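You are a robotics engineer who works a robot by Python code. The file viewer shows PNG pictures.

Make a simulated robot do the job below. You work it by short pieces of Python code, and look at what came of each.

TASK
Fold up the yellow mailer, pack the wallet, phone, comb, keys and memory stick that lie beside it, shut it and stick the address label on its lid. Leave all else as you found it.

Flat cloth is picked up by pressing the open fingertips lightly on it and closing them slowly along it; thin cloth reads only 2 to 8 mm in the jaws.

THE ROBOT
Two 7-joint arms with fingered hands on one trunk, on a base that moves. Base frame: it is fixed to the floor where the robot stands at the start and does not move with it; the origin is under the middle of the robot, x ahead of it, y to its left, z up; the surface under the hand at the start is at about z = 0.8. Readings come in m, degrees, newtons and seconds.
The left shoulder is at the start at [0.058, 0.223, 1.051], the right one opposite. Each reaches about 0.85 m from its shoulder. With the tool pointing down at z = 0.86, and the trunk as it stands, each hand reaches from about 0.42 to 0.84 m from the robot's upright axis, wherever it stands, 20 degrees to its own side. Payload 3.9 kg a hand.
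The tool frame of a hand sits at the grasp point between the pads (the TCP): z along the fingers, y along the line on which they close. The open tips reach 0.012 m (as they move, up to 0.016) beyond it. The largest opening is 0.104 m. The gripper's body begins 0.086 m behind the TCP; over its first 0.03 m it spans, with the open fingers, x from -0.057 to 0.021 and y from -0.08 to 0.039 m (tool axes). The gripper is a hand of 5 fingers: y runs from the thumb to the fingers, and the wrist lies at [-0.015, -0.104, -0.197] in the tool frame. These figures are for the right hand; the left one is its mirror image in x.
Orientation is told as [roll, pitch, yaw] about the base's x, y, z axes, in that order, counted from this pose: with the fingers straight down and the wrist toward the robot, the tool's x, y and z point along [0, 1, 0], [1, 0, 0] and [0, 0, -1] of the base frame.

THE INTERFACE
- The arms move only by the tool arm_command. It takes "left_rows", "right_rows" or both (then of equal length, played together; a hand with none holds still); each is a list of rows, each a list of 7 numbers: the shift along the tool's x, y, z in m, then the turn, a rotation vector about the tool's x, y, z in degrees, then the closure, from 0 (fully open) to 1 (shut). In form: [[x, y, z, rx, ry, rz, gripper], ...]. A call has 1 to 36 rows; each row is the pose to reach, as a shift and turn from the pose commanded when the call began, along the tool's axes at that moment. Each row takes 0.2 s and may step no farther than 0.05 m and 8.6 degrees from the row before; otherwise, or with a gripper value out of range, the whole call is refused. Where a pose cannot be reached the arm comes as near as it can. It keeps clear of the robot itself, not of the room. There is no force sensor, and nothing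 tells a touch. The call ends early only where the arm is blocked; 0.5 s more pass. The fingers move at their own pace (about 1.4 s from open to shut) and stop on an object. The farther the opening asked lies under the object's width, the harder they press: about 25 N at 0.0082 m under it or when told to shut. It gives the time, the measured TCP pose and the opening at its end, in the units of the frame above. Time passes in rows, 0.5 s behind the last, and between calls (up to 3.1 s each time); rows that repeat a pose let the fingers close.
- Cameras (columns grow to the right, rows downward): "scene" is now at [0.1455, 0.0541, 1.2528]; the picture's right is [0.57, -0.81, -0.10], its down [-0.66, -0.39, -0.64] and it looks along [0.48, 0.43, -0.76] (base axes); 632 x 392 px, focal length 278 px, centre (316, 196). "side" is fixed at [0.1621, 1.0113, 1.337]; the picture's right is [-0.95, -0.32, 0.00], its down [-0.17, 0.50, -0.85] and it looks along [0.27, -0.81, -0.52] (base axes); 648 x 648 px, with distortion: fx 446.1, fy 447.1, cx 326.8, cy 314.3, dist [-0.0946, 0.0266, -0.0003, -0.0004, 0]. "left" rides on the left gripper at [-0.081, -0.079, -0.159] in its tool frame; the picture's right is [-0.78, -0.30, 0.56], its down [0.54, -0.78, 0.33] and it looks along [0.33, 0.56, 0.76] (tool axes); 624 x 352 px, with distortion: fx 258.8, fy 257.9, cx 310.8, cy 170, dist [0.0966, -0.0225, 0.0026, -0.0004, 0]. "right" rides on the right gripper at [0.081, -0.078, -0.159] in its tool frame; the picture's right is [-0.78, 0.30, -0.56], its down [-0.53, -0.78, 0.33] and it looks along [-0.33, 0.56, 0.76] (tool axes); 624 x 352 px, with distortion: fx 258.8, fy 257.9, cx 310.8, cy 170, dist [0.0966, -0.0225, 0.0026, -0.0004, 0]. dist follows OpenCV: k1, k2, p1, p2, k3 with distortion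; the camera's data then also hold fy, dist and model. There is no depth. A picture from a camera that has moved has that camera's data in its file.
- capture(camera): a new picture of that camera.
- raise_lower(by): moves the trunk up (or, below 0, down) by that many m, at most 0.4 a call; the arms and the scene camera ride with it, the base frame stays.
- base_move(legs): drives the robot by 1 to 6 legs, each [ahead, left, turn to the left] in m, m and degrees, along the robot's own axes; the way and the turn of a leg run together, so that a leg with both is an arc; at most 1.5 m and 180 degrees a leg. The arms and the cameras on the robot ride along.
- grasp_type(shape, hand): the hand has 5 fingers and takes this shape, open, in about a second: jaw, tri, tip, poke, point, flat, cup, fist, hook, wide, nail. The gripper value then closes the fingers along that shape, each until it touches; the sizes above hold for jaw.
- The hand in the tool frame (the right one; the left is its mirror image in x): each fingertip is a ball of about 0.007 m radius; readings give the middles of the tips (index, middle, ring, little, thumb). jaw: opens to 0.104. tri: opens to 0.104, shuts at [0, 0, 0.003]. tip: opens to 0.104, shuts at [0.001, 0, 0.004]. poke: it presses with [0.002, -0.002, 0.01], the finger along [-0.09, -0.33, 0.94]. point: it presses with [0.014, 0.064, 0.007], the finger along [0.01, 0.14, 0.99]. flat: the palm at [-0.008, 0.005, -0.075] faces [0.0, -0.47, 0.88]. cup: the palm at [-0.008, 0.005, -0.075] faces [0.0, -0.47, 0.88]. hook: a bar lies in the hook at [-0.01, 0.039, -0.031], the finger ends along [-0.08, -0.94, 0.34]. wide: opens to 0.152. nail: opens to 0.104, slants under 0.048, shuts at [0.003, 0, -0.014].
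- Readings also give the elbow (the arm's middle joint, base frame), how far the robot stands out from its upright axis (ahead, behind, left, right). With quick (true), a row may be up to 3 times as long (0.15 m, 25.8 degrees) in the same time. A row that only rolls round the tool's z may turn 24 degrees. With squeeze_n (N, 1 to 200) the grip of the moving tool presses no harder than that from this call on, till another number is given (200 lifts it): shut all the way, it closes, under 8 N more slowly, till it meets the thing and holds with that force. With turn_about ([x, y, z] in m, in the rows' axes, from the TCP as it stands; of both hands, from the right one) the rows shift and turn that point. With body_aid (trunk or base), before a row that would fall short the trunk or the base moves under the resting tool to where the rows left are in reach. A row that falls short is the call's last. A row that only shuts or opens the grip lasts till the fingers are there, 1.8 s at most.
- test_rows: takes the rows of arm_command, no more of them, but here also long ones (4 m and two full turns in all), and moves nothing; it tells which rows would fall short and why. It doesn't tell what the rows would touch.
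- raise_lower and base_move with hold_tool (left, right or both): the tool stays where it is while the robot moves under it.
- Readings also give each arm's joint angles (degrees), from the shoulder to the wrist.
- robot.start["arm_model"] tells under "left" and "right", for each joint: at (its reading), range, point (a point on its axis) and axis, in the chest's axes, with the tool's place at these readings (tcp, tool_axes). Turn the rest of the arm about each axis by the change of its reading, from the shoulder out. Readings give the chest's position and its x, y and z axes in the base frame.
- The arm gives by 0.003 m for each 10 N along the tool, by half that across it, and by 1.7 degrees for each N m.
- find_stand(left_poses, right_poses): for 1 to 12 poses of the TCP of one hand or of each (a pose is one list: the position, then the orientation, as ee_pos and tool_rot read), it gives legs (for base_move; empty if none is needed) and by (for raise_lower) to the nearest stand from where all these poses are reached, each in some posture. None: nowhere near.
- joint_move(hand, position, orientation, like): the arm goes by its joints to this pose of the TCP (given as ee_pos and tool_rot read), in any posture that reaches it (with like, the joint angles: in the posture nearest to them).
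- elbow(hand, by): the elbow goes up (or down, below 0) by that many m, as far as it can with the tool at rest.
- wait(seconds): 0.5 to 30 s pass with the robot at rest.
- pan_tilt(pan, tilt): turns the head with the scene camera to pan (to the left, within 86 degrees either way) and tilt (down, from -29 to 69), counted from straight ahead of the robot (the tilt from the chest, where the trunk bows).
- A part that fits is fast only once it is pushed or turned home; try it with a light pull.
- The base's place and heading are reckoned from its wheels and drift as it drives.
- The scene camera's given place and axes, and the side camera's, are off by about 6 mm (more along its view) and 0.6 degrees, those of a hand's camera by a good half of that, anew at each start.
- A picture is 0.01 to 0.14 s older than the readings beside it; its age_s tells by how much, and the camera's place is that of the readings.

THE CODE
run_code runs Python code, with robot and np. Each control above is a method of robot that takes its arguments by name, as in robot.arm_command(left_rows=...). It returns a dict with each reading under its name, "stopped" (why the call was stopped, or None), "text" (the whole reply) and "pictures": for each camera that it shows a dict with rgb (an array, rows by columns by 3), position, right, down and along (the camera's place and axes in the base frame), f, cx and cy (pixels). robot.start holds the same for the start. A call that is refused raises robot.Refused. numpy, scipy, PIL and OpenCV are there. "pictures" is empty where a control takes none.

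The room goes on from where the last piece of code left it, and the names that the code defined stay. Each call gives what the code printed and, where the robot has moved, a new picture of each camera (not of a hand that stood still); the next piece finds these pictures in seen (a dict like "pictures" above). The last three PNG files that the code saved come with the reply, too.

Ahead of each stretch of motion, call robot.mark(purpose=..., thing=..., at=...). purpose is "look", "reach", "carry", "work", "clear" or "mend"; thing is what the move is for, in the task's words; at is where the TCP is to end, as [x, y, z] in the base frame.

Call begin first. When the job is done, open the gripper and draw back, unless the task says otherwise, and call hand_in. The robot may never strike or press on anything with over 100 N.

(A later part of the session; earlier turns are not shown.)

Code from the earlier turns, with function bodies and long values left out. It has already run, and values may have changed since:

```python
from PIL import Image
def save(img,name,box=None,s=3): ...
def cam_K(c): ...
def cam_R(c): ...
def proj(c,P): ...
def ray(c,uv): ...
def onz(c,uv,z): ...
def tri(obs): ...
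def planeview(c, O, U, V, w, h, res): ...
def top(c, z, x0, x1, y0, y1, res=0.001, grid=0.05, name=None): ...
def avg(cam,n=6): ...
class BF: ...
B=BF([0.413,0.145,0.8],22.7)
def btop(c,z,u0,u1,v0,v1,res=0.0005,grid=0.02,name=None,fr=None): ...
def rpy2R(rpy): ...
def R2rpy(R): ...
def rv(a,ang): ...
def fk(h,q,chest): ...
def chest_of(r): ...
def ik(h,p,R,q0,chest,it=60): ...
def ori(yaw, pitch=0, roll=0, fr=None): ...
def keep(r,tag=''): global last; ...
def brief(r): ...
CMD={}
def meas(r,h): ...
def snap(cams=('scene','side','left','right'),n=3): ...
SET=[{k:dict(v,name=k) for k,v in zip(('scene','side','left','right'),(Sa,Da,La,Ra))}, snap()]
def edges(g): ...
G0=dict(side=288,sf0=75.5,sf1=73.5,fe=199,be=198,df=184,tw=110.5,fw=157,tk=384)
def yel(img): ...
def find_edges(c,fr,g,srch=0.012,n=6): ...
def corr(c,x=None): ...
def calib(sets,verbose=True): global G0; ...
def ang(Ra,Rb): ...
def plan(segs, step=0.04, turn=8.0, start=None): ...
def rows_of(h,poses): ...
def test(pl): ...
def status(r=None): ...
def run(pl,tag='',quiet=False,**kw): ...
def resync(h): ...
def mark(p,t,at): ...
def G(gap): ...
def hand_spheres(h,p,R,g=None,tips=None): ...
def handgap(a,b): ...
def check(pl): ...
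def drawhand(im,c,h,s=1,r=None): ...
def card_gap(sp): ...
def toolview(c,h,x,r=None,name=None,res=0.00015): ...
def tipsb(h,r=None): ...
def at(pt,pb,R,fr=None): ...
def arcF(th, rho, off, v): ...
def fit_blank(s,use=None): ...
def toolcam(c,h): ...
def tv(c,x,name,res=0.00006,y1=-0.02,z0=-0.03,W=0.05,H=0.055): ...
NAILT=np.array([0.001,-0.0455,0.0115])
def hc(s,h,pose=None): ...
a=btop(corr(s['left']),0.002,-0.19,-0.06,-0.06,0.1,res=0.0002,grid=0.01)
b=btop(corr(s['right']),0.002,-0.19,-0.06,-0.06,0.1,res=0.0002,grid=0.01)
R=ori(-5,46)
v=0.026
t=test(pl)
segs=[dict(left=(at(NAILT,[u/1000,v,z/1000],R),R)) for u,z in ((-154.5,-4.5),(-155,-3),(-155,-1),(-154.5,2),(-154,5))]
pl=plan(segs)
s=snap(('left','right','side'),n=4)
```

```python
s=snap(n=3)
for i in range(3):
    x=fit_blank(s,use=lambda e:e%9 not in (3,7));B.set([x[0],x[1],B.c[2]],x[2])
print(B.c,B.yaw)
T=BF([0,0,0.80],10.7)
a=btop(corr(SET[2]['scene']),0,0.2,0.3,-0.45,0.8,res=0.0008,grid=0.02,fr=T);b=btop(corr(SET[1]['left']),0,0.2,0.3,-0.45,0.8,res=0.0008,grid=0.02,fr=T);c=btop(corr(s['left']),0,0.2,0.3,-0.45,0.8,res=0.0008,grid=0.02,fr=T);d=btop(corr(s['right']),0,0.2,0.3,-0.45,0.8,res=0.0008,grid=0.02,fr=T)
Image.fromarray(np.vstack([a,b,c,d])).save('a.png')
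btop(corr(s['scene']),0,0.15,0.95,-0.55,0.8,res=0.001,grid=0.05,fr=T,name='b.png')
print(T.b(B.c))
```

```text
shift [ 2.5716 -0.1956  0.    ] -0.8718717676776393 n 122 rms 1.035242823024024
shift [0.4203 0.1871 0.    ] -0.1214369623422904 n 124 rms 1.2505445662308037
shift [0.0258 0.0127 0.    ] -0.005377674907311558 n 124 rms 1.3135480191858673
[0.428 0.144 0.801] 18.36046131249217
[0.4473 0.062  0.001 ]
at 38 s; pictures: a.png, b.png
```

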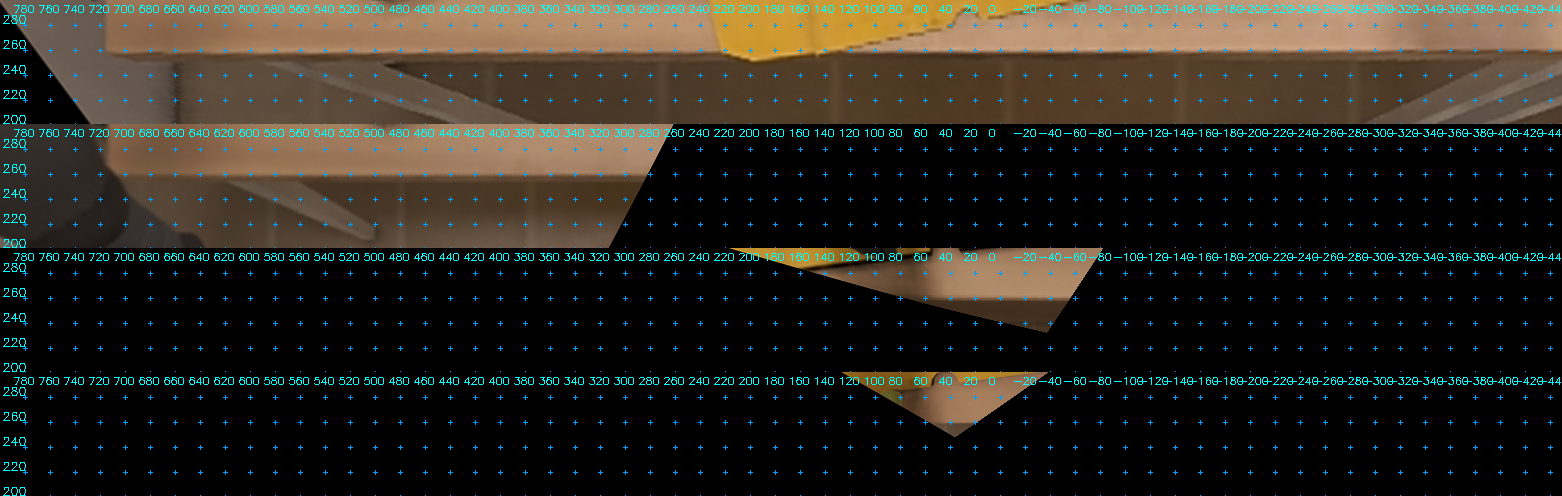

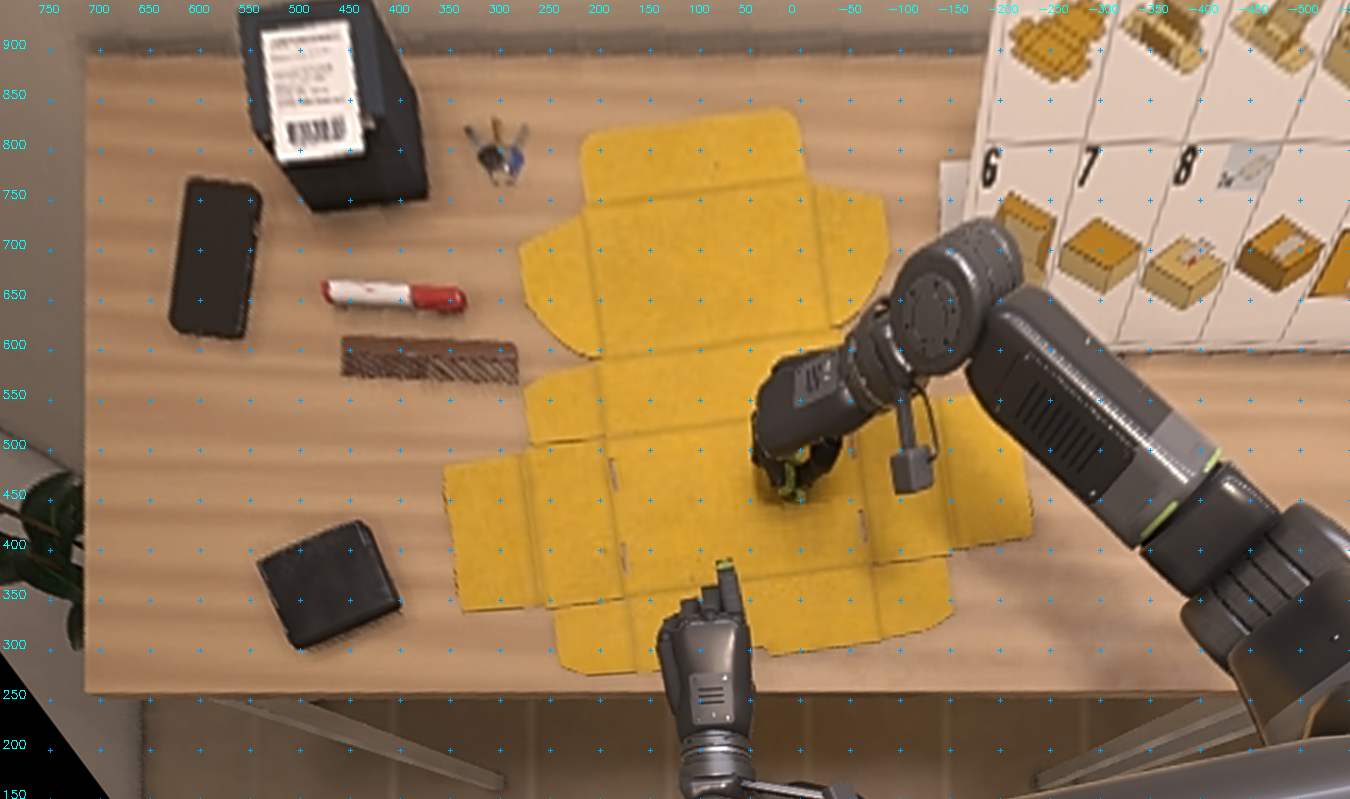

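```python
print('rear wall', onz(corr(s['side']),[(615,425),(648,490)],0))
R=ori(-8,44)
pr=CMD['right'][0].copy();pr[2]+=0.0035
mark('reach','yellow mailer',at(NAILT,[-0.03,0.075,0],R))
segs=[dict(left=(at(NAILT,[-0.10,0.05,0.022],R),R),n=2),dict(left=(at(NAILT,[-0.035,0.075,0.014],R),R),n=2),dict(left=(at(NAILT,[-0.03,0.075,0.004],R),R),right=(pr,)),dict(left=(at(NAILT,[-0.03,0.075,-0.003],R),R),n=2)]
pl=plan(segs);t=test(pl);check(pl)
def legs_for(pose_now,pose_new):
    th=np.radians(pose_new[2]-pose_now[2]);d=rv([0,0,1],-pose_now[2])[:2,:2]@(np.array(pose_new[:2])-pose_now[:2])
    V=np.eye(2) if abs(th)<1e-4 else np.array([[np.sin(th),-(1-np.cos(th))],[1-np.cos(th),np.sin(th)]])/th
    l=np.linalg.solve(V,d);return [[float(l[0]),float(l[1]),float(np.degrees(th))]]
Bn=BF(T.w([0.314,0.035,0.001]),10.7)
rp=last['robot x, y, heading'];rb=B.b([rp[0],rp[1],0]);rn=Bn.w(rb);LEG=legs_for(rp,[rn[0],rn[1],rp[2]+Bn.yaw-B.yaw]);print(rb,rn,LEG)
if 'short' not in t['text']:
    run(pl,'left press');print(last['left_fingertips'][4],tipsb('left')[4])
```

```text
rear wall [[-0.5591 -0.6046  0.    ]
 [-0.6164 -0.2826 -0.    ]]
TEST 7 every row is in reach
left fingertips at the last pose, as now bent (base frame): [[0.429, 0.215, 0.868], [0.363, 0.212, 0.871], [0.352, 0.227, 0.874], [0.345, 0.236, 0.878], [0.373, 0.208, 0.815]]
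right fingertips at the last pose, as now bent (base frame): [[0.434, 0.084, 0.807], [0.451, 0.091, 0.806], [0.466, 0.092, 0.808], [0.481, 0.097, 0.821], [0.441, 0.09, 0.81]]
min hand gap 0.059 at row 1
[-0.453  -0.0042 -0.801 ] [-0.1423  0.0044  0.    ] [[-0.132323541249009, 0.051445203741277666, -7.66046131249217]]
t 39.7 rows 7
  left box [-6.  73.4 39.4] err mm [-0.3  2.8  2.5] rot err 0.4 gap 0.0672 q [7.2, 23.6, -53.4, 101.3, -61.4, -41.8, 85.7]
  right box [ -5.7 -58.2  12.6] err mm [3.4 3.  3.2] rot err 0.7 gap 0.0000 q [33.0, 29.0, -46.6, 87.9, 66.4, -63.4, -42.5]
[0.0017, -0.041, -0.0004] [-35.1019  79.0885  11.0698]
at 40 s; pictures: scene, left, side
```

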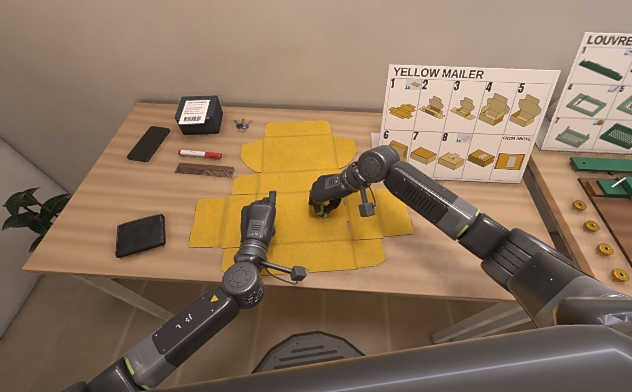

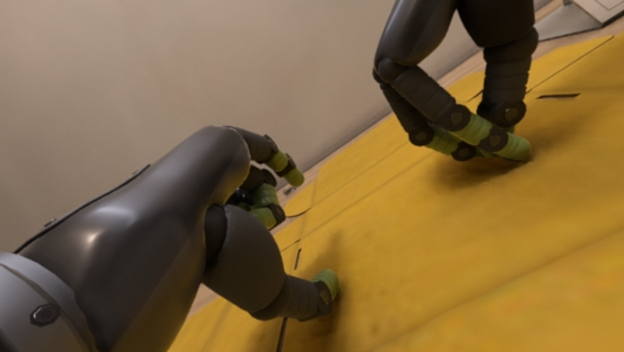

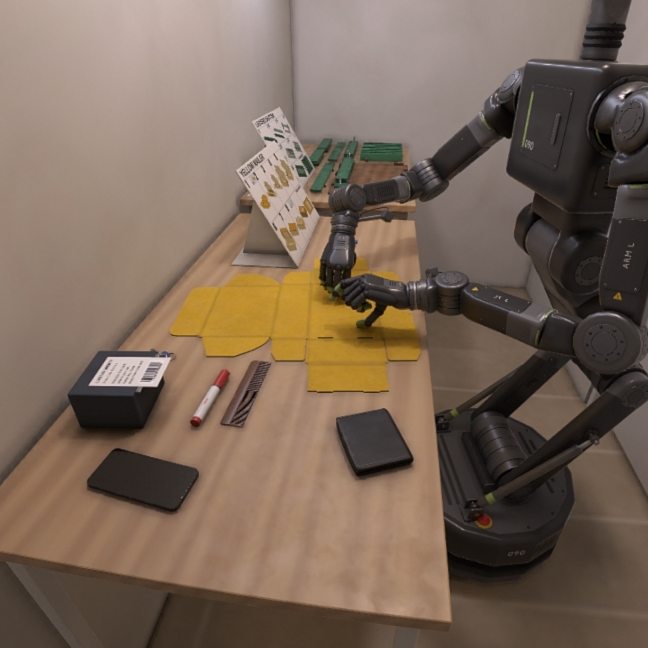

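```python
run(plan([dict(left=(at(NAILT,[-0.03,0.075,-0.0075],R),R),n=1)]),'left press');print(last['left_fingertips'][4],tipsb('left')[4])
def ride(r0,r1):
    a=r0['robot x, y, heading'];b=r1['robot x, y, heading'];Rz=rv([0,0,1],b[2]-a[2])
    for h in CMD:
        CMD[h][0]=Rz@(CMD[h][0]-[a[0],a[1],0])+[b[0],b[1],0];CMD[h][1]=Rz@CMD[h][1]
    return Rz,np.array([b[0],b[1],0])-Rz@[a[0],a[1],0]
mark('carry','yellow mailer',Bn.w([0,-0.06,0.01]))
r0=last;r=keep(robot.base_move(legs=LEG));brief(r);Rz,tt=ride(r0,r)
B.set(Rz@B.c+tt,B.yaw+r['robot x, y, heading'][2]-r0['robot x, y, heading'][2]);status()
s=snap(n=3)
for i in range(3):
    x=fit_blank(s,use=lambda e:e%9 not in (3,7));B.set([x[0],x[1],B.c[2]],x[2])
print(T.b(B.c),B.yaw)
btop(corr(s['scene']),0,0.1,0.95,-0.55,0.8,res=0.001,grid=0.05,fr=T,name='b.png');
```

```text
t 40.4 rows 1
  left box [-7.8 72.6 36.4] err mm [-2.2  2.1  4. ] rot err 0.3 gap 0.0670 q [7.1, 23.5, -53.4, 100.9, -61.6, -41.6, 86.0]
  right box [ -6.3 -58.4  12.6] err mm [2.8 2.7 3.2] rot err 0.7 gap 0.0000 q [33.0, 29.0, -46.6, 87.9, 66.4, -63.4, -42.6]
[0.0026, -0.0394, 0.0001] [-35.3775  79.0231   8.8753]
  stopped None
  t 42.4
  left_ee_pos [0.2775, 0.1597, 0.8358]
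  left_tool_rot [0.0, -44.3, 2.4]
  left_finger_gap 0.0672
  left_joint angles [7.1, 23.6, -53.4, 100.5, -62.4, -40.9, 86.9]
  right_ee_pos [0.3007, 0.0301, 0.8138]
  right_tool_rot [-0.2, -0.5, 89.8]
  right_finger_gap 0.0
  right_joint angles [33.0, 29.0, -46.6, 87.9, 66.4, -63.4, -42.5]
  robot x, y, heading [-0.1457, 0.0059, 14.1]
  chest position [-0.1757, -0.0017, 1.2496]
  head pan, tilt [-7.9, 55.0]
  left box [-9.3 71.7 34.8] err mm [-3.6  1.2  2.4] rot err 0.3 gap 0.0672 q [7.1, 23.6, -53.4, 100.5, -62.4, -40.9, 86.9]
  right box [ -9.5 -59.9  12.8] err mm [-0.4  1.2  3.4] rot err 0.6 gap 0.0000 q [33.0, 29.0, -46.6, 87.9, 66.4, -63.4, -42.5]
shift [-364.9963 -114.1666    0.    ] 9.639130148198326 n 3 rms 1.5832013398204419
Traceback (most recent call last):
  File "code32", line 13, in <module>
    x=fit_blank(s,use=lambda e:e%9 not in (3,7));B.set([x[0],x[1],B.c[2]],x[2])
  File "code19", line 13, in fit_blank
    z=least_squares(res,[B.c[0],B.c[1],B.yaw],loss='soft_l1',x_scale=[.001,.001,.3]);print('shift',B.b([z.x[0],z.x[1],B.c[2]])*1000,z.x[2]-B.yaw,'n',len(z.fun),'rms',np.sqrt(np.mean(z.fun**2)));return z.x
  File "code19", line 12, in res
    return np.concatenate(out)
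           ~~~~~~~~~~~~~~^^^^^
ValueError: need at least one array to concatenate
at 42 s; pictures: scene, right, left, side
```

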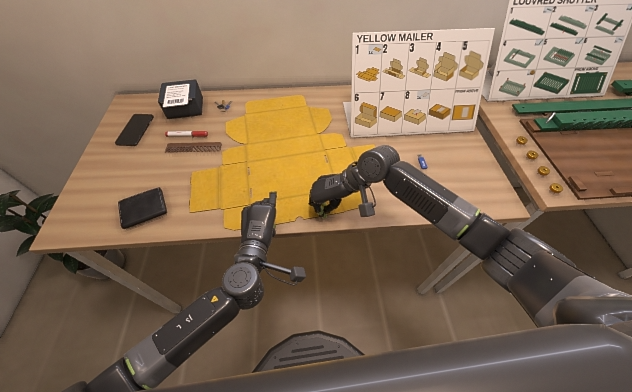

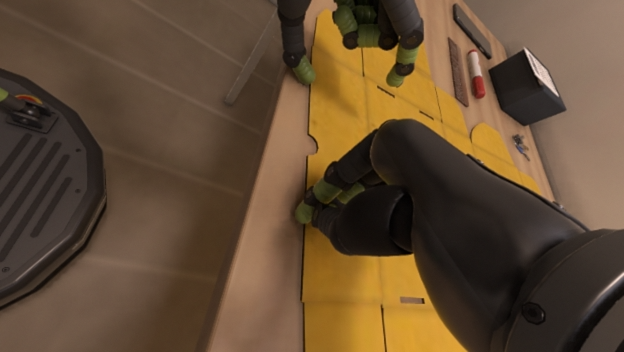

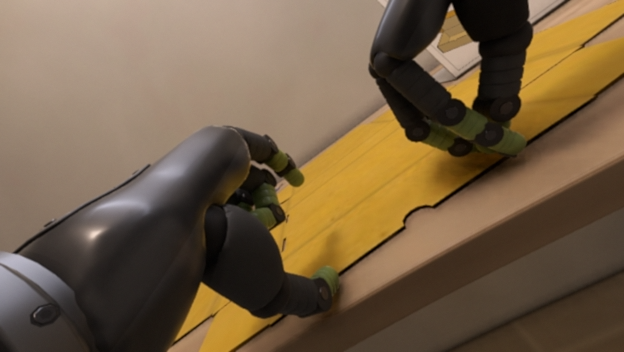

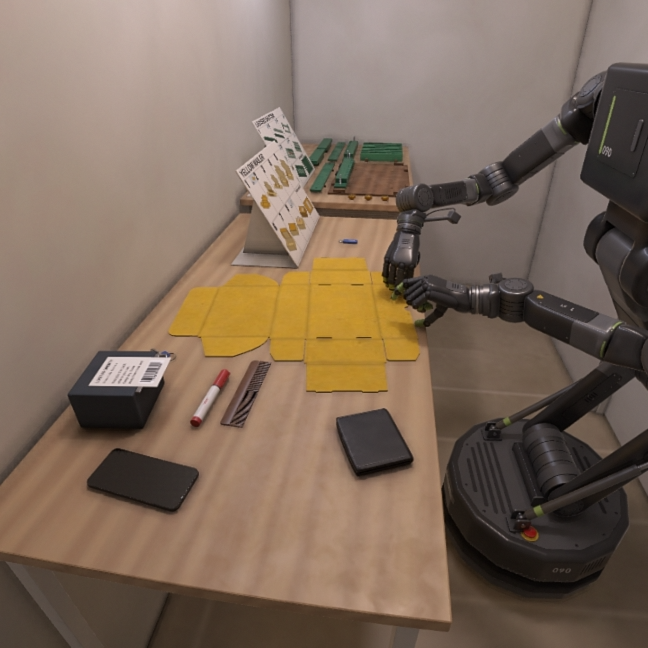

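```python
B.set([0.428,0.144,0.8005],18.36)
for i in range(3):
    x=fit_blank(s,use=lambda e:e%9 not in (3,7));B.set([x[0],x[1],B.c[2]],x[2])
print(T.b(B.c),B.yaw)
def ivw(c): return btop(corr(c),0,0.2,0.3,-0.45,0.8,res=0.0008,grid=0.02,fr=T)
Image.fromarray(np.vstack([ivw(s['scene']),ivw(s['left']),ivw(s['right'])])).save('a.png')
status()
save(s['left'],'b.png',(380,60,560,200),6)
```

```text
shift [2.8942 0.7045 0.    ] 0.16097479476301402 n 107 rms 1.36664441322384
shift [ 0.5052 -0.0241  0.    ] 0.0306134600582304 n 108 rms 1.3279789857512212
shift [ 0.1291 -0.0561  0.    ] 0.017240858346415422 n 109 rms 1.3253017688743893
[0.4507 0.0631 0.0005] 18.56882911316766
  left box [-141.2   62.2   35.3] err mm [-3.4  1.7  2.4] rot err 0.3 gap 0.0672 q [7.1, 23.6, -53.4, 100.5, -62.4, -40.9, 86.9]
  right box [-160.5  -68.    13.3] err mm [-0.3  1.3  3.4] rot err 0.6 gap 0.0000 q [33.0, 29.0, -46.6, 87.9, 66.4, -63.4, -42.5]
at 42 s; pictures: a.png, b.png
```

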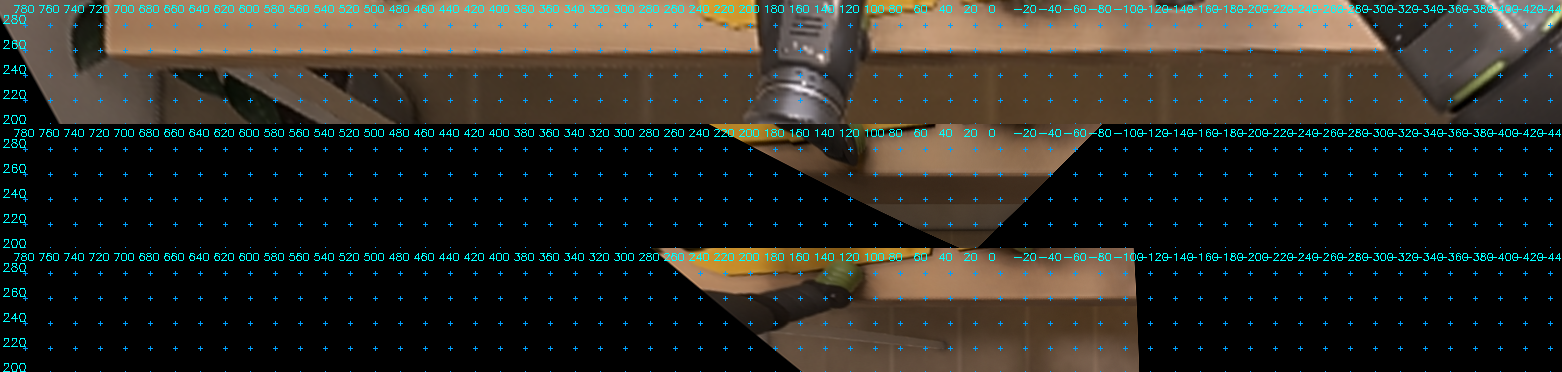

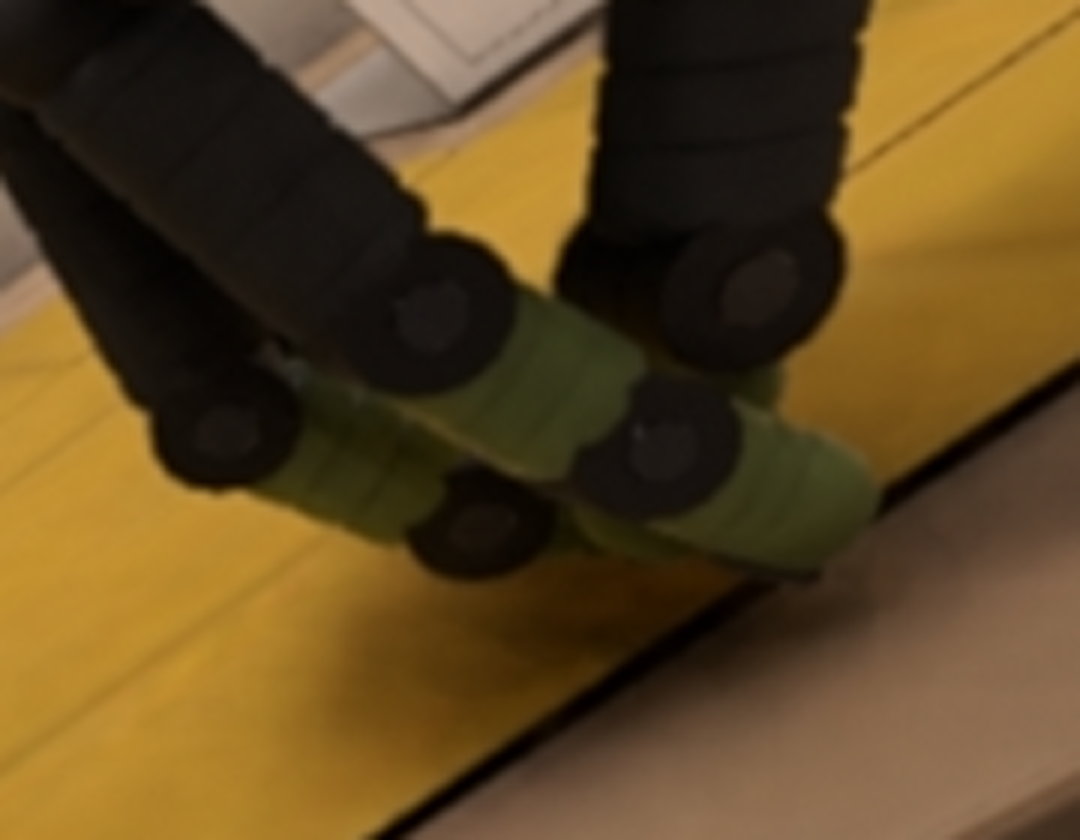

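```python
T.set([0,0,0.8005],10.7)
Bn=BF(T.w([0.315,0.04,0.0]),10.7)
RL=ori(-15,45,fr=Bn)
hp=[0.012,-0.035]
mark('mend','yellow mailer',B.w(hp+[0.009]))
pl0=CMD['left'][0].copy();pr0=CMD['right'][0].copy()
segs=[dict(left=(pl0+[-0.005,0,0.015],),right=(pr0+[0.005,0,0.025],None,0.85)),
      dict(left=(at(NAILT,[-0.10,0.10,0.012],RL,Bn),RL),right=(B.w([-0.06,-0.045,0.04]),ori(63),0.35),n=3),
      dict(left=(at(NAILT,[-0.185,0.10,-0.022],RL,Bn),RL),right=(B.w(hp+[0.028]),ori(58),0.0),n=3),
      dict(right=(B.w(hp+[0.017]),),n=2),dict(right=(B.w(hp+[0.009]),ori(58,-0.7)),n=2)]
pl=plan(segs);t=test(pl);check(pl)
if 'short' not in t['text']:
    run(pl,'pads down');print(last['right_fingertips'],tipsb('right'))
```

```text
TEST 11 every row is in reach
left fingertips at the last pose, as now bent (base frame): [[0.15, 0.158, 0.849], [0.085, 0.172, 0.851], [0.079, 0.188, 0.854], [0.074, 0.199, 0.859], [0.094, 0.163, 0.793]]
right fingertips at the last pose, as now bent (base frame): [[0.447, 0.121, 0.812], [0.465, 0.121, 0.811], [0.48, 0.117, 0.813], [0.496, 0.115, 0.826], [0.456, 0.124, 0.815]]
min hand gap 0.063 at row 1
t 45.7 rows 11
  left box [-291.3  113.    22.6] err mm [-5.9  3.2  4.3] rot err 0.3 gap 0.0673 q [-13.0, 39.1, -56.3, 114.2, -86.8, -42.8, 104.9]
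  right box [  9.8 -32.1  13.3] err mm [-2.2  2.9  4.3] rot err 1.0 gap 0.1030 q [55.6, 3.3, -43.7, 33.4, 66.7, -55.6, -54.5]
[[0.006, 0.0574, 0.0023], [-0.0109, 0.0602, 0.0045], [-0.0281, 0.0588, 0.0016], [-0.0416, 0.0555, -0.0179], [0.0001, -0.0606, 0.0004]] [[ 34.8715  19.8982  11.1899]
 [ 50.7323  13.413    9.0292]
 [ 64.6264   3.1853  11.9543]
 [ 74.319   -6.751   31.4662]
 [-22.064  -83.6321  12.6883]]
at 46 s; pictures: scene, right, left, side
```

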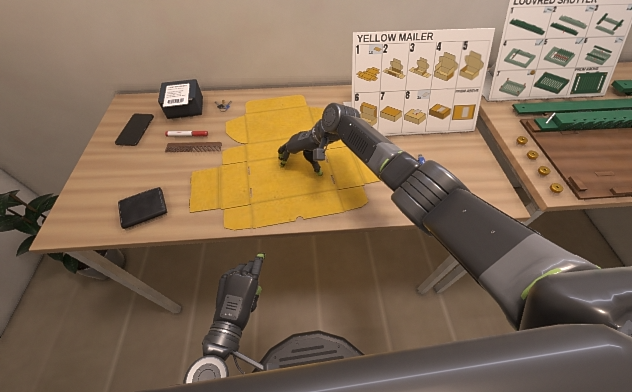

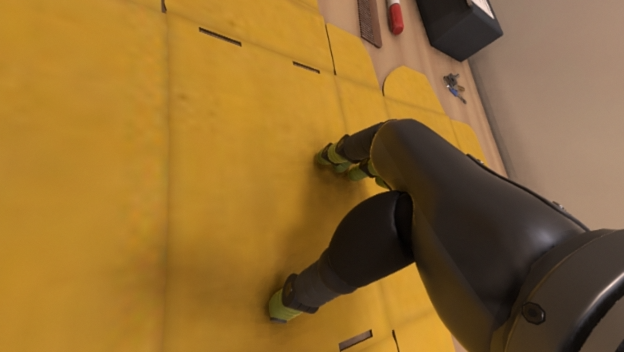

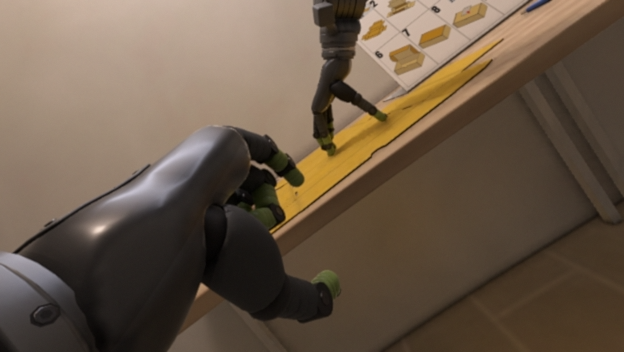

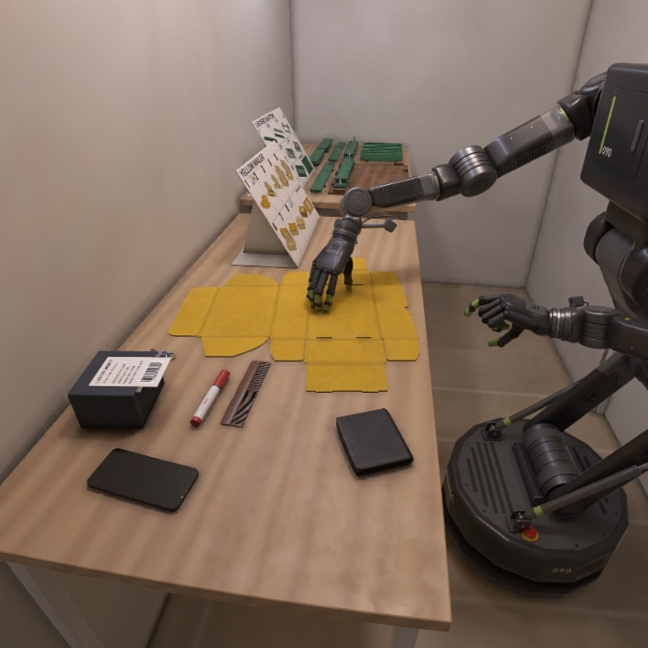

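```python
resync('left')
CMD['right'][0]=CMD['right'][0]+B.R@[-0.001,0.002,0.0035]
pb=B.b(CMD['right'][0]);pb[2]=0.0088;Rb=B.R.T@CMD['right'][1]
def lerpF(F0,F1,f): return BF(F0.c*(1-f)+F1.c*f,F0.yaw*(1-f)+F1.yaw*f)
B0=BF(B.c,B.yaw);F=lerpF(B0,Bn,0.3)
mark('carry','yellow mailer',Bn.w(pb))
run(plan([dict(right=(B.w(pb),),n=1),dict(right=(F.w(pb),F.R@Rb),n=3)]),'drag');print(last['right_fingertips'])
s=snap(('scene','right','left'),n=2)
def refit(s,cands,use=lambda e:e%9 not in (3,7)):
    best=max(cands,key=lambda F:len(find_edges(corr(s['scene']),F,G0,0.008)));B.set(best.c,best.yaw)
    for i in range(3):
        x=fit_blank(s,use=use);B.set([x[0],x[1],B.c[2]],x[2])
    print('T',T.b(B.c),B.yaw)
refit(s,[lerpF(B0,F,f) for f in np.linspace(0,1,6)]);print('wanted',T.b(F.c),F.yaw)
```

```text
t 47.0 rows 4
  left box [-291.7  113.    22.7] err mm [-0.3  0.   0.1] rot err 0.1 gap 0.0673 q [-13.0, 39.1, -56.3, 114.2, -86.8, -42.8, 105.0]
  right box [-31.3 -31.8  12.1] err mm [0.3 2.9 3.3] rot err 1.5 gap 0.0965 q [46.3, 11.7, -45.8, 57.1, 59.7, -56.4, -38.4]
[[0.006, 0.0574, 0.0023], [-0.0119, 0.061, 0.0039], [-0.0281, 0.0588, 0.0016], [-0.0415, 0.0557, -0.019], [0.0007, -0.0591, 0.0001]]
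shift [ 0.4626 -0.021   0.    ] 0.1394806619510902 n 93 rms 1.4890273426570668
shift [ 0.1375 -0.0732  0.    ] 0.02790454578406454 n 93 rms 1.5285260524705717
shift [ 0.0318 -0.0167  0.    ] 0.005818381751605983 n 93 rms 1.5451015819406169
T [0.4513 0.0631 0.    ] 18.74203270265442
wanted [ 0.41    0.0562 -0.    ] 16.20818037921736
at 51 s; pictures: scene, right, side
```

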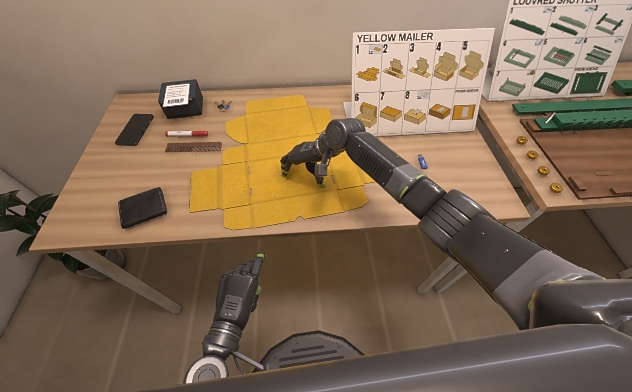

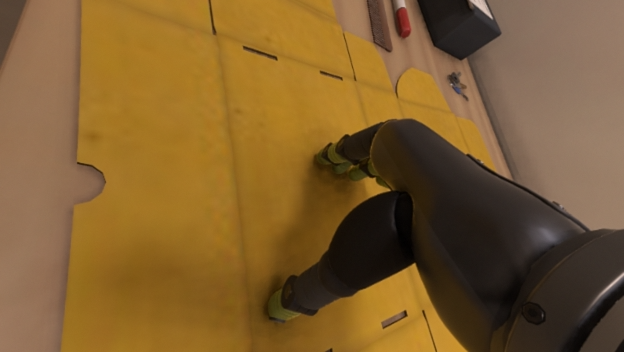

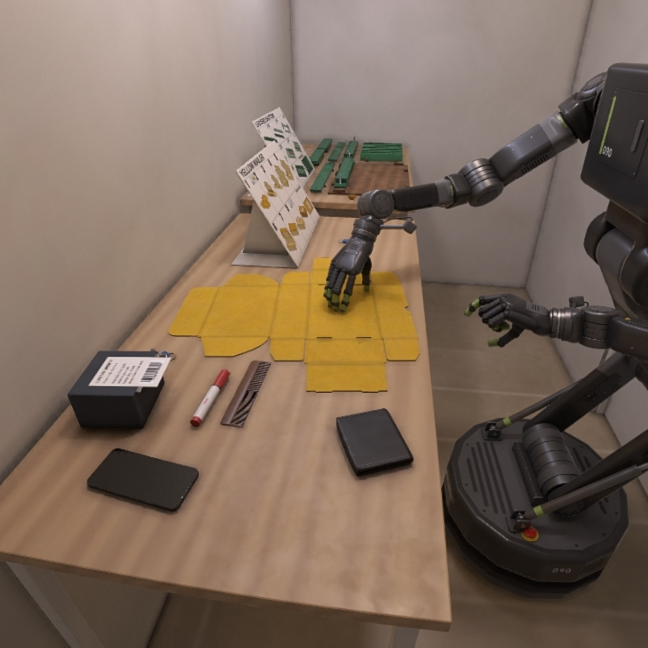

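```python
pr=CMD['right'][0].copy();pr[2]+=0.014
run(plan([dict(right=(pr,),n=1)]),'lift')
r=keep(robot.grasp_type(shape='flat',hand='right'));status();print(r['right_fingertips']);print(tipsb('right'))
s=snap(('side','left'),n=2);save(s['side'],'a.png',(290,200,430,340),7)
```

```text
t 53.9 rows 1
  left box [-291.5  114.    22.5] err mm [ 0.1  0.1 -0.1] rot err 0.0 gap 0.0673 q [-13.0, 39.1, -56.3, 114.2, -86.8, -42.8, 104.9]
  right box [-32.4 -31.9  22.9] err mm [0.  2.6 0.1] rot err 0.6 gap 0.0978 q [47.3, 12.0, -45.9, 58.4, 59.4, -58.8, -36.7]
  left box [-291.5  113.9   22.5] err mm [ 0.1 -0.  -0.1] rot err 0.0 gap 0.0673 q [-13.0, 39.1, -56.3, 114.2, -86.8, -42.8, 104.9]
  right box [-32.1 -32.2  24.5] err mm [0.3 2.3 1.7] rot err 0.6 gap 0.0003 q [47.2, 12.0, -45.9, 58.5, 59.4, -58.8, -36.6]
[[0.0106, 0.0927, -0.019], [-0.0108, 0.1024, -0.0151], [-0.0324, 0.0922, -0.0178], [-0.0542, 0.073, -0.0324], [0.0462, 0.0528, -0.0446]]
[[ 11.3938  50.4274  43.1392]
 [ 34.5391  46.3454  39.2801]
 [ 46.6173  25.7516  42.091 ]
 [ 53.7727  -2.3284  56.834 ]
 [-40.5328  37.6895  68.7539]]
at 55 s; pictures: scene, right, side, a.png
```

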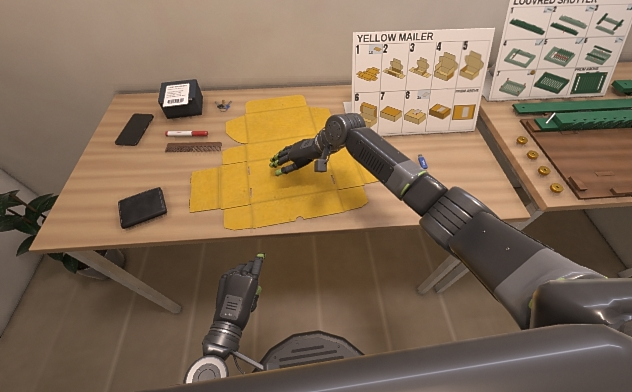

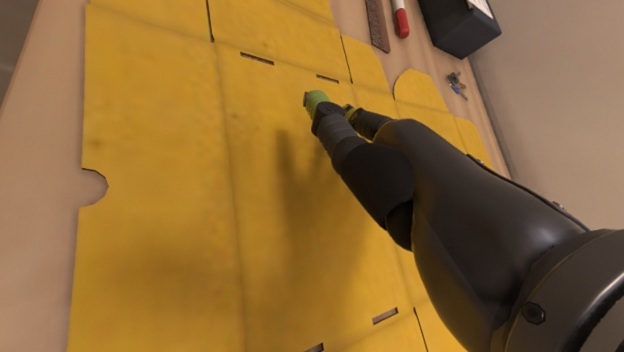

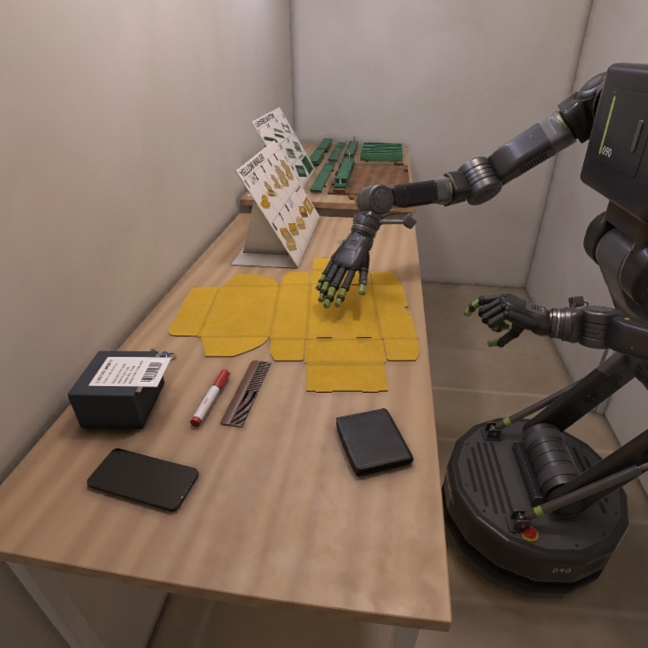

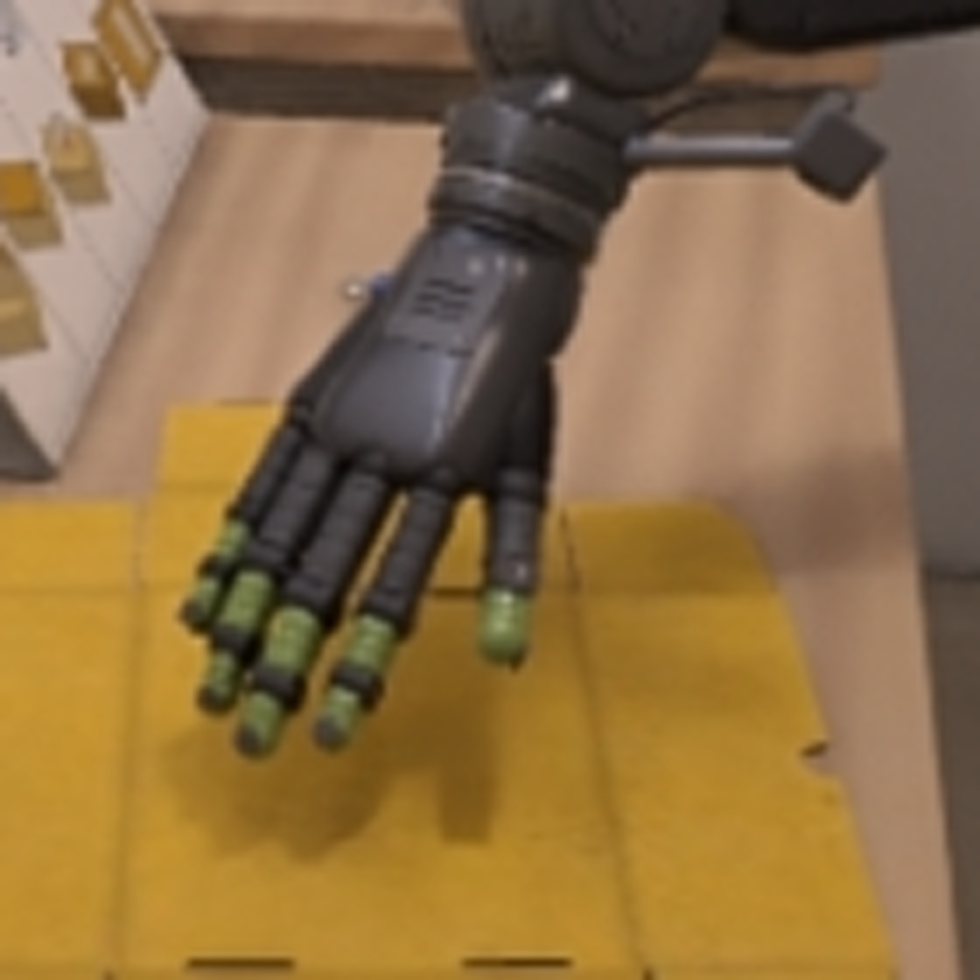

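```python
CMD['right'][0]=CMD['right'][0]+B.R@[0.0002,0.0024,0.0009]
MIDF=np.array([-0.0108,0.1024,-0.0151])
Rb=B.R.T@ori(55,11);tb=np.array([0.04,0.03,0.001])
B0=BF(B.c,B.yaw);F=lerpF(B0,Bn,0.3)
def fp(F,tb,Rb): return (at(MIDF,tb,F.R@Rb,F),F.R@Rb)
pl=plan([dict(right=fp(B0,tb+[0,0,0.013],Rb),n=2),dict(right=fp(B0,tb,Rb),n=2),dict(right=fp(F,tb,Rb),n=3)]);t=test(pl)
if 'short' not in t['text']:
    run(pl,'drag');print(last['right_fingertips'],tipsb('right'))
    s=snap(('scene','right','left'),n=2)
    refit(s,[lerpF(B0,F,f) for f in np.linspace(0,1,6)]);print('wanted',T.b(F.c),F.yaw)
```

```text
TEST 7 every row is in reach
right fingertips at the last pose, as now bent (base frame): [[0.399, 0.167, 0.804], [0.424, 0.17, 0.802], [0.441, 0.154, 0.803], [0.454, 0.126, 0.814], [0.352, 0.137, 0.821]]
t 57.1 rows 7
  left box [-292.1  113.8   22.7] err mm [-0.5 -0.2  0.1] rot err 0.1 gap 0.0673 q [-13.0, 39.1, -56.3, 114.2, -86.8, -42.8, 105.0]
  right box [-68.8 -46.5 -32.9] err mm [-0.6 -2.6  0.5] rot err 0.9 gap 0.0003 q [32.9, 17.6, -40.8, 65.1, 67.0, -43.9, -47.4]
[[0.0121, 0.0955, -0.0236], [-0.0108, 0.1069, -0.0208], [-0.0329, 0.098, -0.0243], [-0.0554, 0.0753, -0.0355], [0.0405, 0.0555, -0.0466]] [[-25.0006  31.6181   9.6474]
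 [  0.3328  27.1055   9.3944]
 [ 12.2183   6.2365  11.1513]
 [ 15.2725 -26.8653  17.6261]
 [-74.2236  13.9337  23.7869]]
shift [-0.909  -0.5004  0.    ] -0.1432600870594598 n 106 rms 1.887596039925799
shift [-0.1962  0.0049  0.    ] -0.015817646311351297 n 106 rms 1.8492809937763273
shift [-0.0397  0.0025  0.    ] -0.0023637215620269103 n 106 rms 1.8554599126202214
T [0.4503 0.0625 0.    ] 18.580591247721582
wanted [ 0.4104  0.0562 -0.    ] 16.329422891858094
at 57 s; pictures: scene, right, side
```

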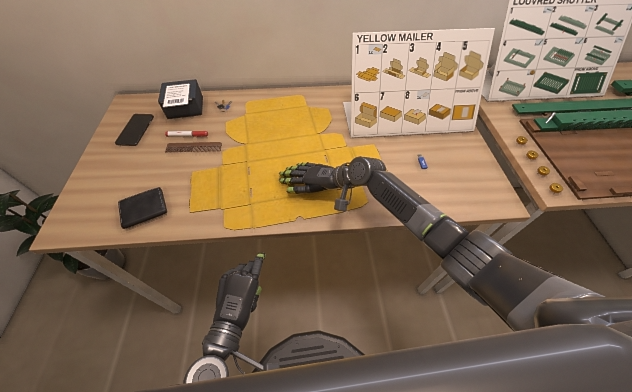

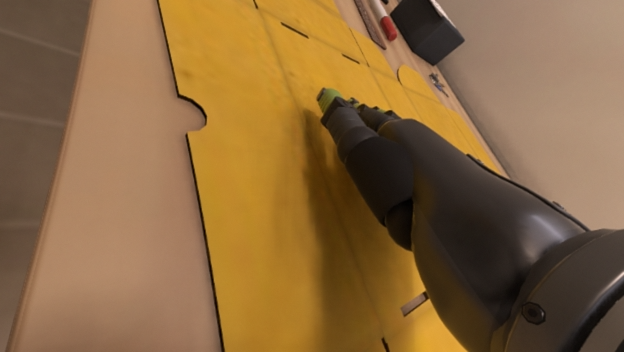

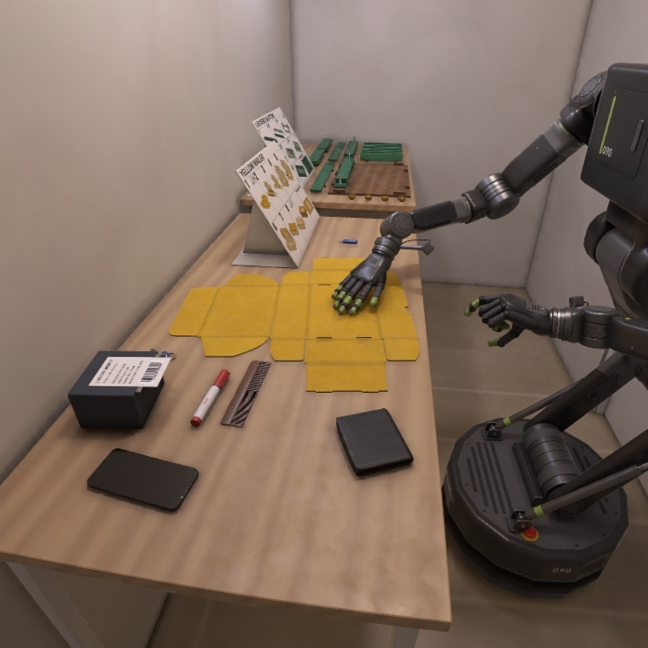

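```python
tb=B.b(CMD['right'][0]+CMD['right'][1]@MIDF);print(tb);tb[2]=-0.013
Rb=B.R.T@ori(55,4)
B0=BF(B.c,B.yaw);F=lerpF(B0,Bn,0.15)
pl=plan([dict(right=fp(B0,tb,Rb),n=2),dict(right=fp(F,tb,Rb),n=2)]);t=test(pl)
if 'short' not in t['text']:
    run(pl,'drag');print(last['right_fingertips'],tipsb('right'))
    s=snap(('scene','right','left'),n=2)
    refit(s,[lerpF(B0,F,f) for f in np.linspace(0,1,6)]);print('wanted',T.b(F.c),F.yaw)
```

```text
[0.0008 0.0276 0.001 ]
TEST 4 every row is in reach
right fingertips at the last pose, as now bent (base frame): [[0.381, 0.163, 0.796], [0.406, 0.167, 0.794], [0.425, 0.152, 0.796], [0.438, 0.123, 0.807], [0.342, 0.132, 0.816]]
t 58.4 rows 4
  left box [-290.7  113.5   22.7] err mm [ 0.2 -0.2  0.1] rot err 0.0 gap 0.0673 q [-13.0, 39.1, -56.3, 114.1, -86.8, -42.8, 105.0]
  right box [-83.1 -50.  -28.8] err mm [ 4.4 -1.8  6.4] rot err 2.7 gap 0.0962 q [33.3, 19.3, -43.4, 70.2, 60.2, -48.4, -38.2]
[[0.0127, 0.0972, -0.0273], [-0.0135, 0.1101, -0.0239], [-0.0329, 0.0987, -0.0253], [-0.0554, 0.0753, -0.0355], [0.0405, 0.0555, -0.0466]] [[-37.9377  32.7975   9.4022]
 [ -9.0141  27.8074   7.6892]
 [ -0.2615   7.0318   7.9042]
 [  3.2441 -25.9503  15.5028]
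 [-86.3324  14.333   23.5882]]
shift [-0.8843  0.4787  0.    ] -0.08274933384694805 n 115 rms 3.0130523333440316
shift [-0.245   0.0823  0.    ] -0.0293305978098104 n 114 rms 3.0917963590209694
shift [-0.0786 -0.0185  0.    ] -0.011148084498483257 n 112 rms 3.109468124650817
T [0.449  0.0628 0.    ] 18.45736323156634
wanted [0.43   0.0591 0.    ] 17.398502560563344
at 58 s; pictures: scene, right, side
```

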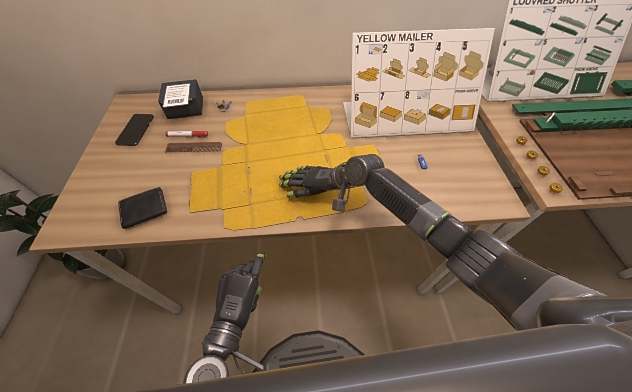

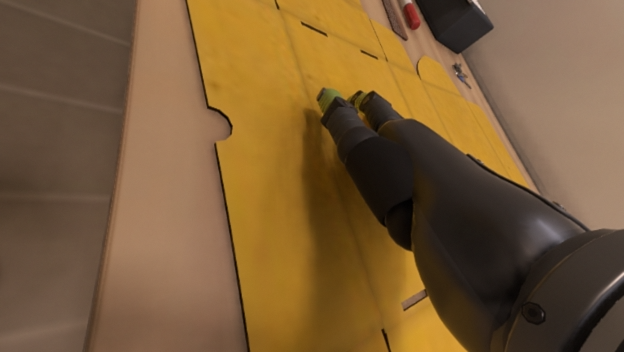

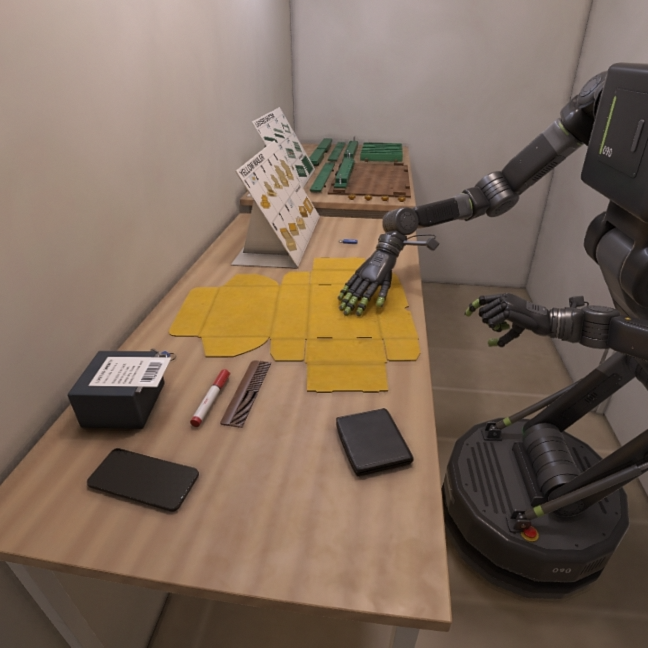

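```python
B.set(T.w([0.4505,0.063,0]),18.55)
Bn=BF(T.w([0.315,0.058,0.0]),10.7)
mark('mend','yellow mailer',B.w([0.045,-0.25,0.01]))
IDX=np.array([0,0.041,0.0014])
pr=CMD['right'][0].copy()
RLh=ori(-5,-6);RRh=ori(5,-6)
pl=plan([dict(right=(pr+[0.008,0,0.035],),left=(CMD['left'][0]+[0,0.02,0.04],)),dict(right=(B.w([-0.05,-0.12,0.06]),ori(40,0)),left=(B.w([-0.19,0.2,0.08]),ori(-10,25)),n=3)]);test(pl);check(pl)
run(pl,'lift')
r=keep(robot.grasp_type(shape='nail',hand='right'));CMD['right'][2]=0
pl=plan([dict(right=(at(IDX,[0.075,-0.25,0.04],RRh),RRh,G(0.068)),left=(at(IDX,[0.075,0.25,0.04],RLh),RLh),n=5),dict(right=(at(IDX,[0.084,-0.25,0.022],RRh),),left=(at(IDX,[0.084,0.25,0.022],RLh),),n=2)]);t=test(pl)
print(min(card_gap(hand_spheres('right',*q)) for q in pl['right']))
if 'short' not in t['text']:
    run(pl,'hooks');print(tipsb('left')[[0,4]],tipsb('right')[[0,4]])
```

```text
TEST 5 every row is in reach
left fingertips at the last pose, as now bent (base frame): [[0.226, 0.28, 0.895], [0.164, 0.28, 0.919], [0.156, 0.295, 0.925], [0.15, 0.305, 0.931], [0.151, 0.271, 0.86]]
right fingertips at the last pose, as now bent (base frame): [[0.462, 0.104, 0.888], [0.491, 0.101, 0.885], [0.502, 0.082, 0.886], [0.509, 0.05, 0.896], [0.417, 0.082, 0.907]]
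min hand gap 0.170 at row 0
t 60.1 rows 5
  left box [-187.   197.2   79.2] err mm [ 3.  -2.8 -0.8] rot err 0.2 gap 0.0673 q [6.3, 48.3, -47.8, 128.0, -20.0, -58.3, 68.5]
  right box [ -50.  -122.8   57.7] err mm [-0.  -2.8 -2.3] rot err 0.7 gap 0.0962 q [40.5, 25.4, -39.8, 77.9, 53.1, -61.8, -17.9]
TEST 8 every row is in reach
left fingertips at the last pose, as now bent (base frame): [[0.433, 0.41, 0.821], [0.392, 0.409, 0.873], [0.386, 0.424, 0.882], [0.383, 0.435, 0.889], [0.352, 0.392, 0.83]]
right fingertips at the last pose, as now bent (base frame): [[0.608, -0.057, 0.82], [0.56, -0.09, 0.87], [0.563, -0.106, 0.878], [0.568, -0.117, 0.884], [0.503, -0.097, 0.828]]
0.007167627480121283
t 63.9 rows 8
  left box [ 44.2 253.7  24.5] err mm [ 0.7  0.1 -3.2] rot err 0.3 gap 0.0673 q [50.8, 27.0, -51.3, 59.0, 39.3, -57.2, 24.6]
  right box [  44.6 -253.7   26.4] err mm [ 1.1 -0.2 -1.3] rot err 0.5 gap 0.0686 q [54.3, 17.6, -35.6, 39.0, 40.3, -53.8, -3.6]
[[ 84.7631 250.9957  18.7511]
 [  2.5434 258.6304  29.0838]] [[  85.0018 -250.1435   21.6786]
 [   2.934  -259.7422   30.7596]]
at 64 s; pictures: scene, right, left, side
```

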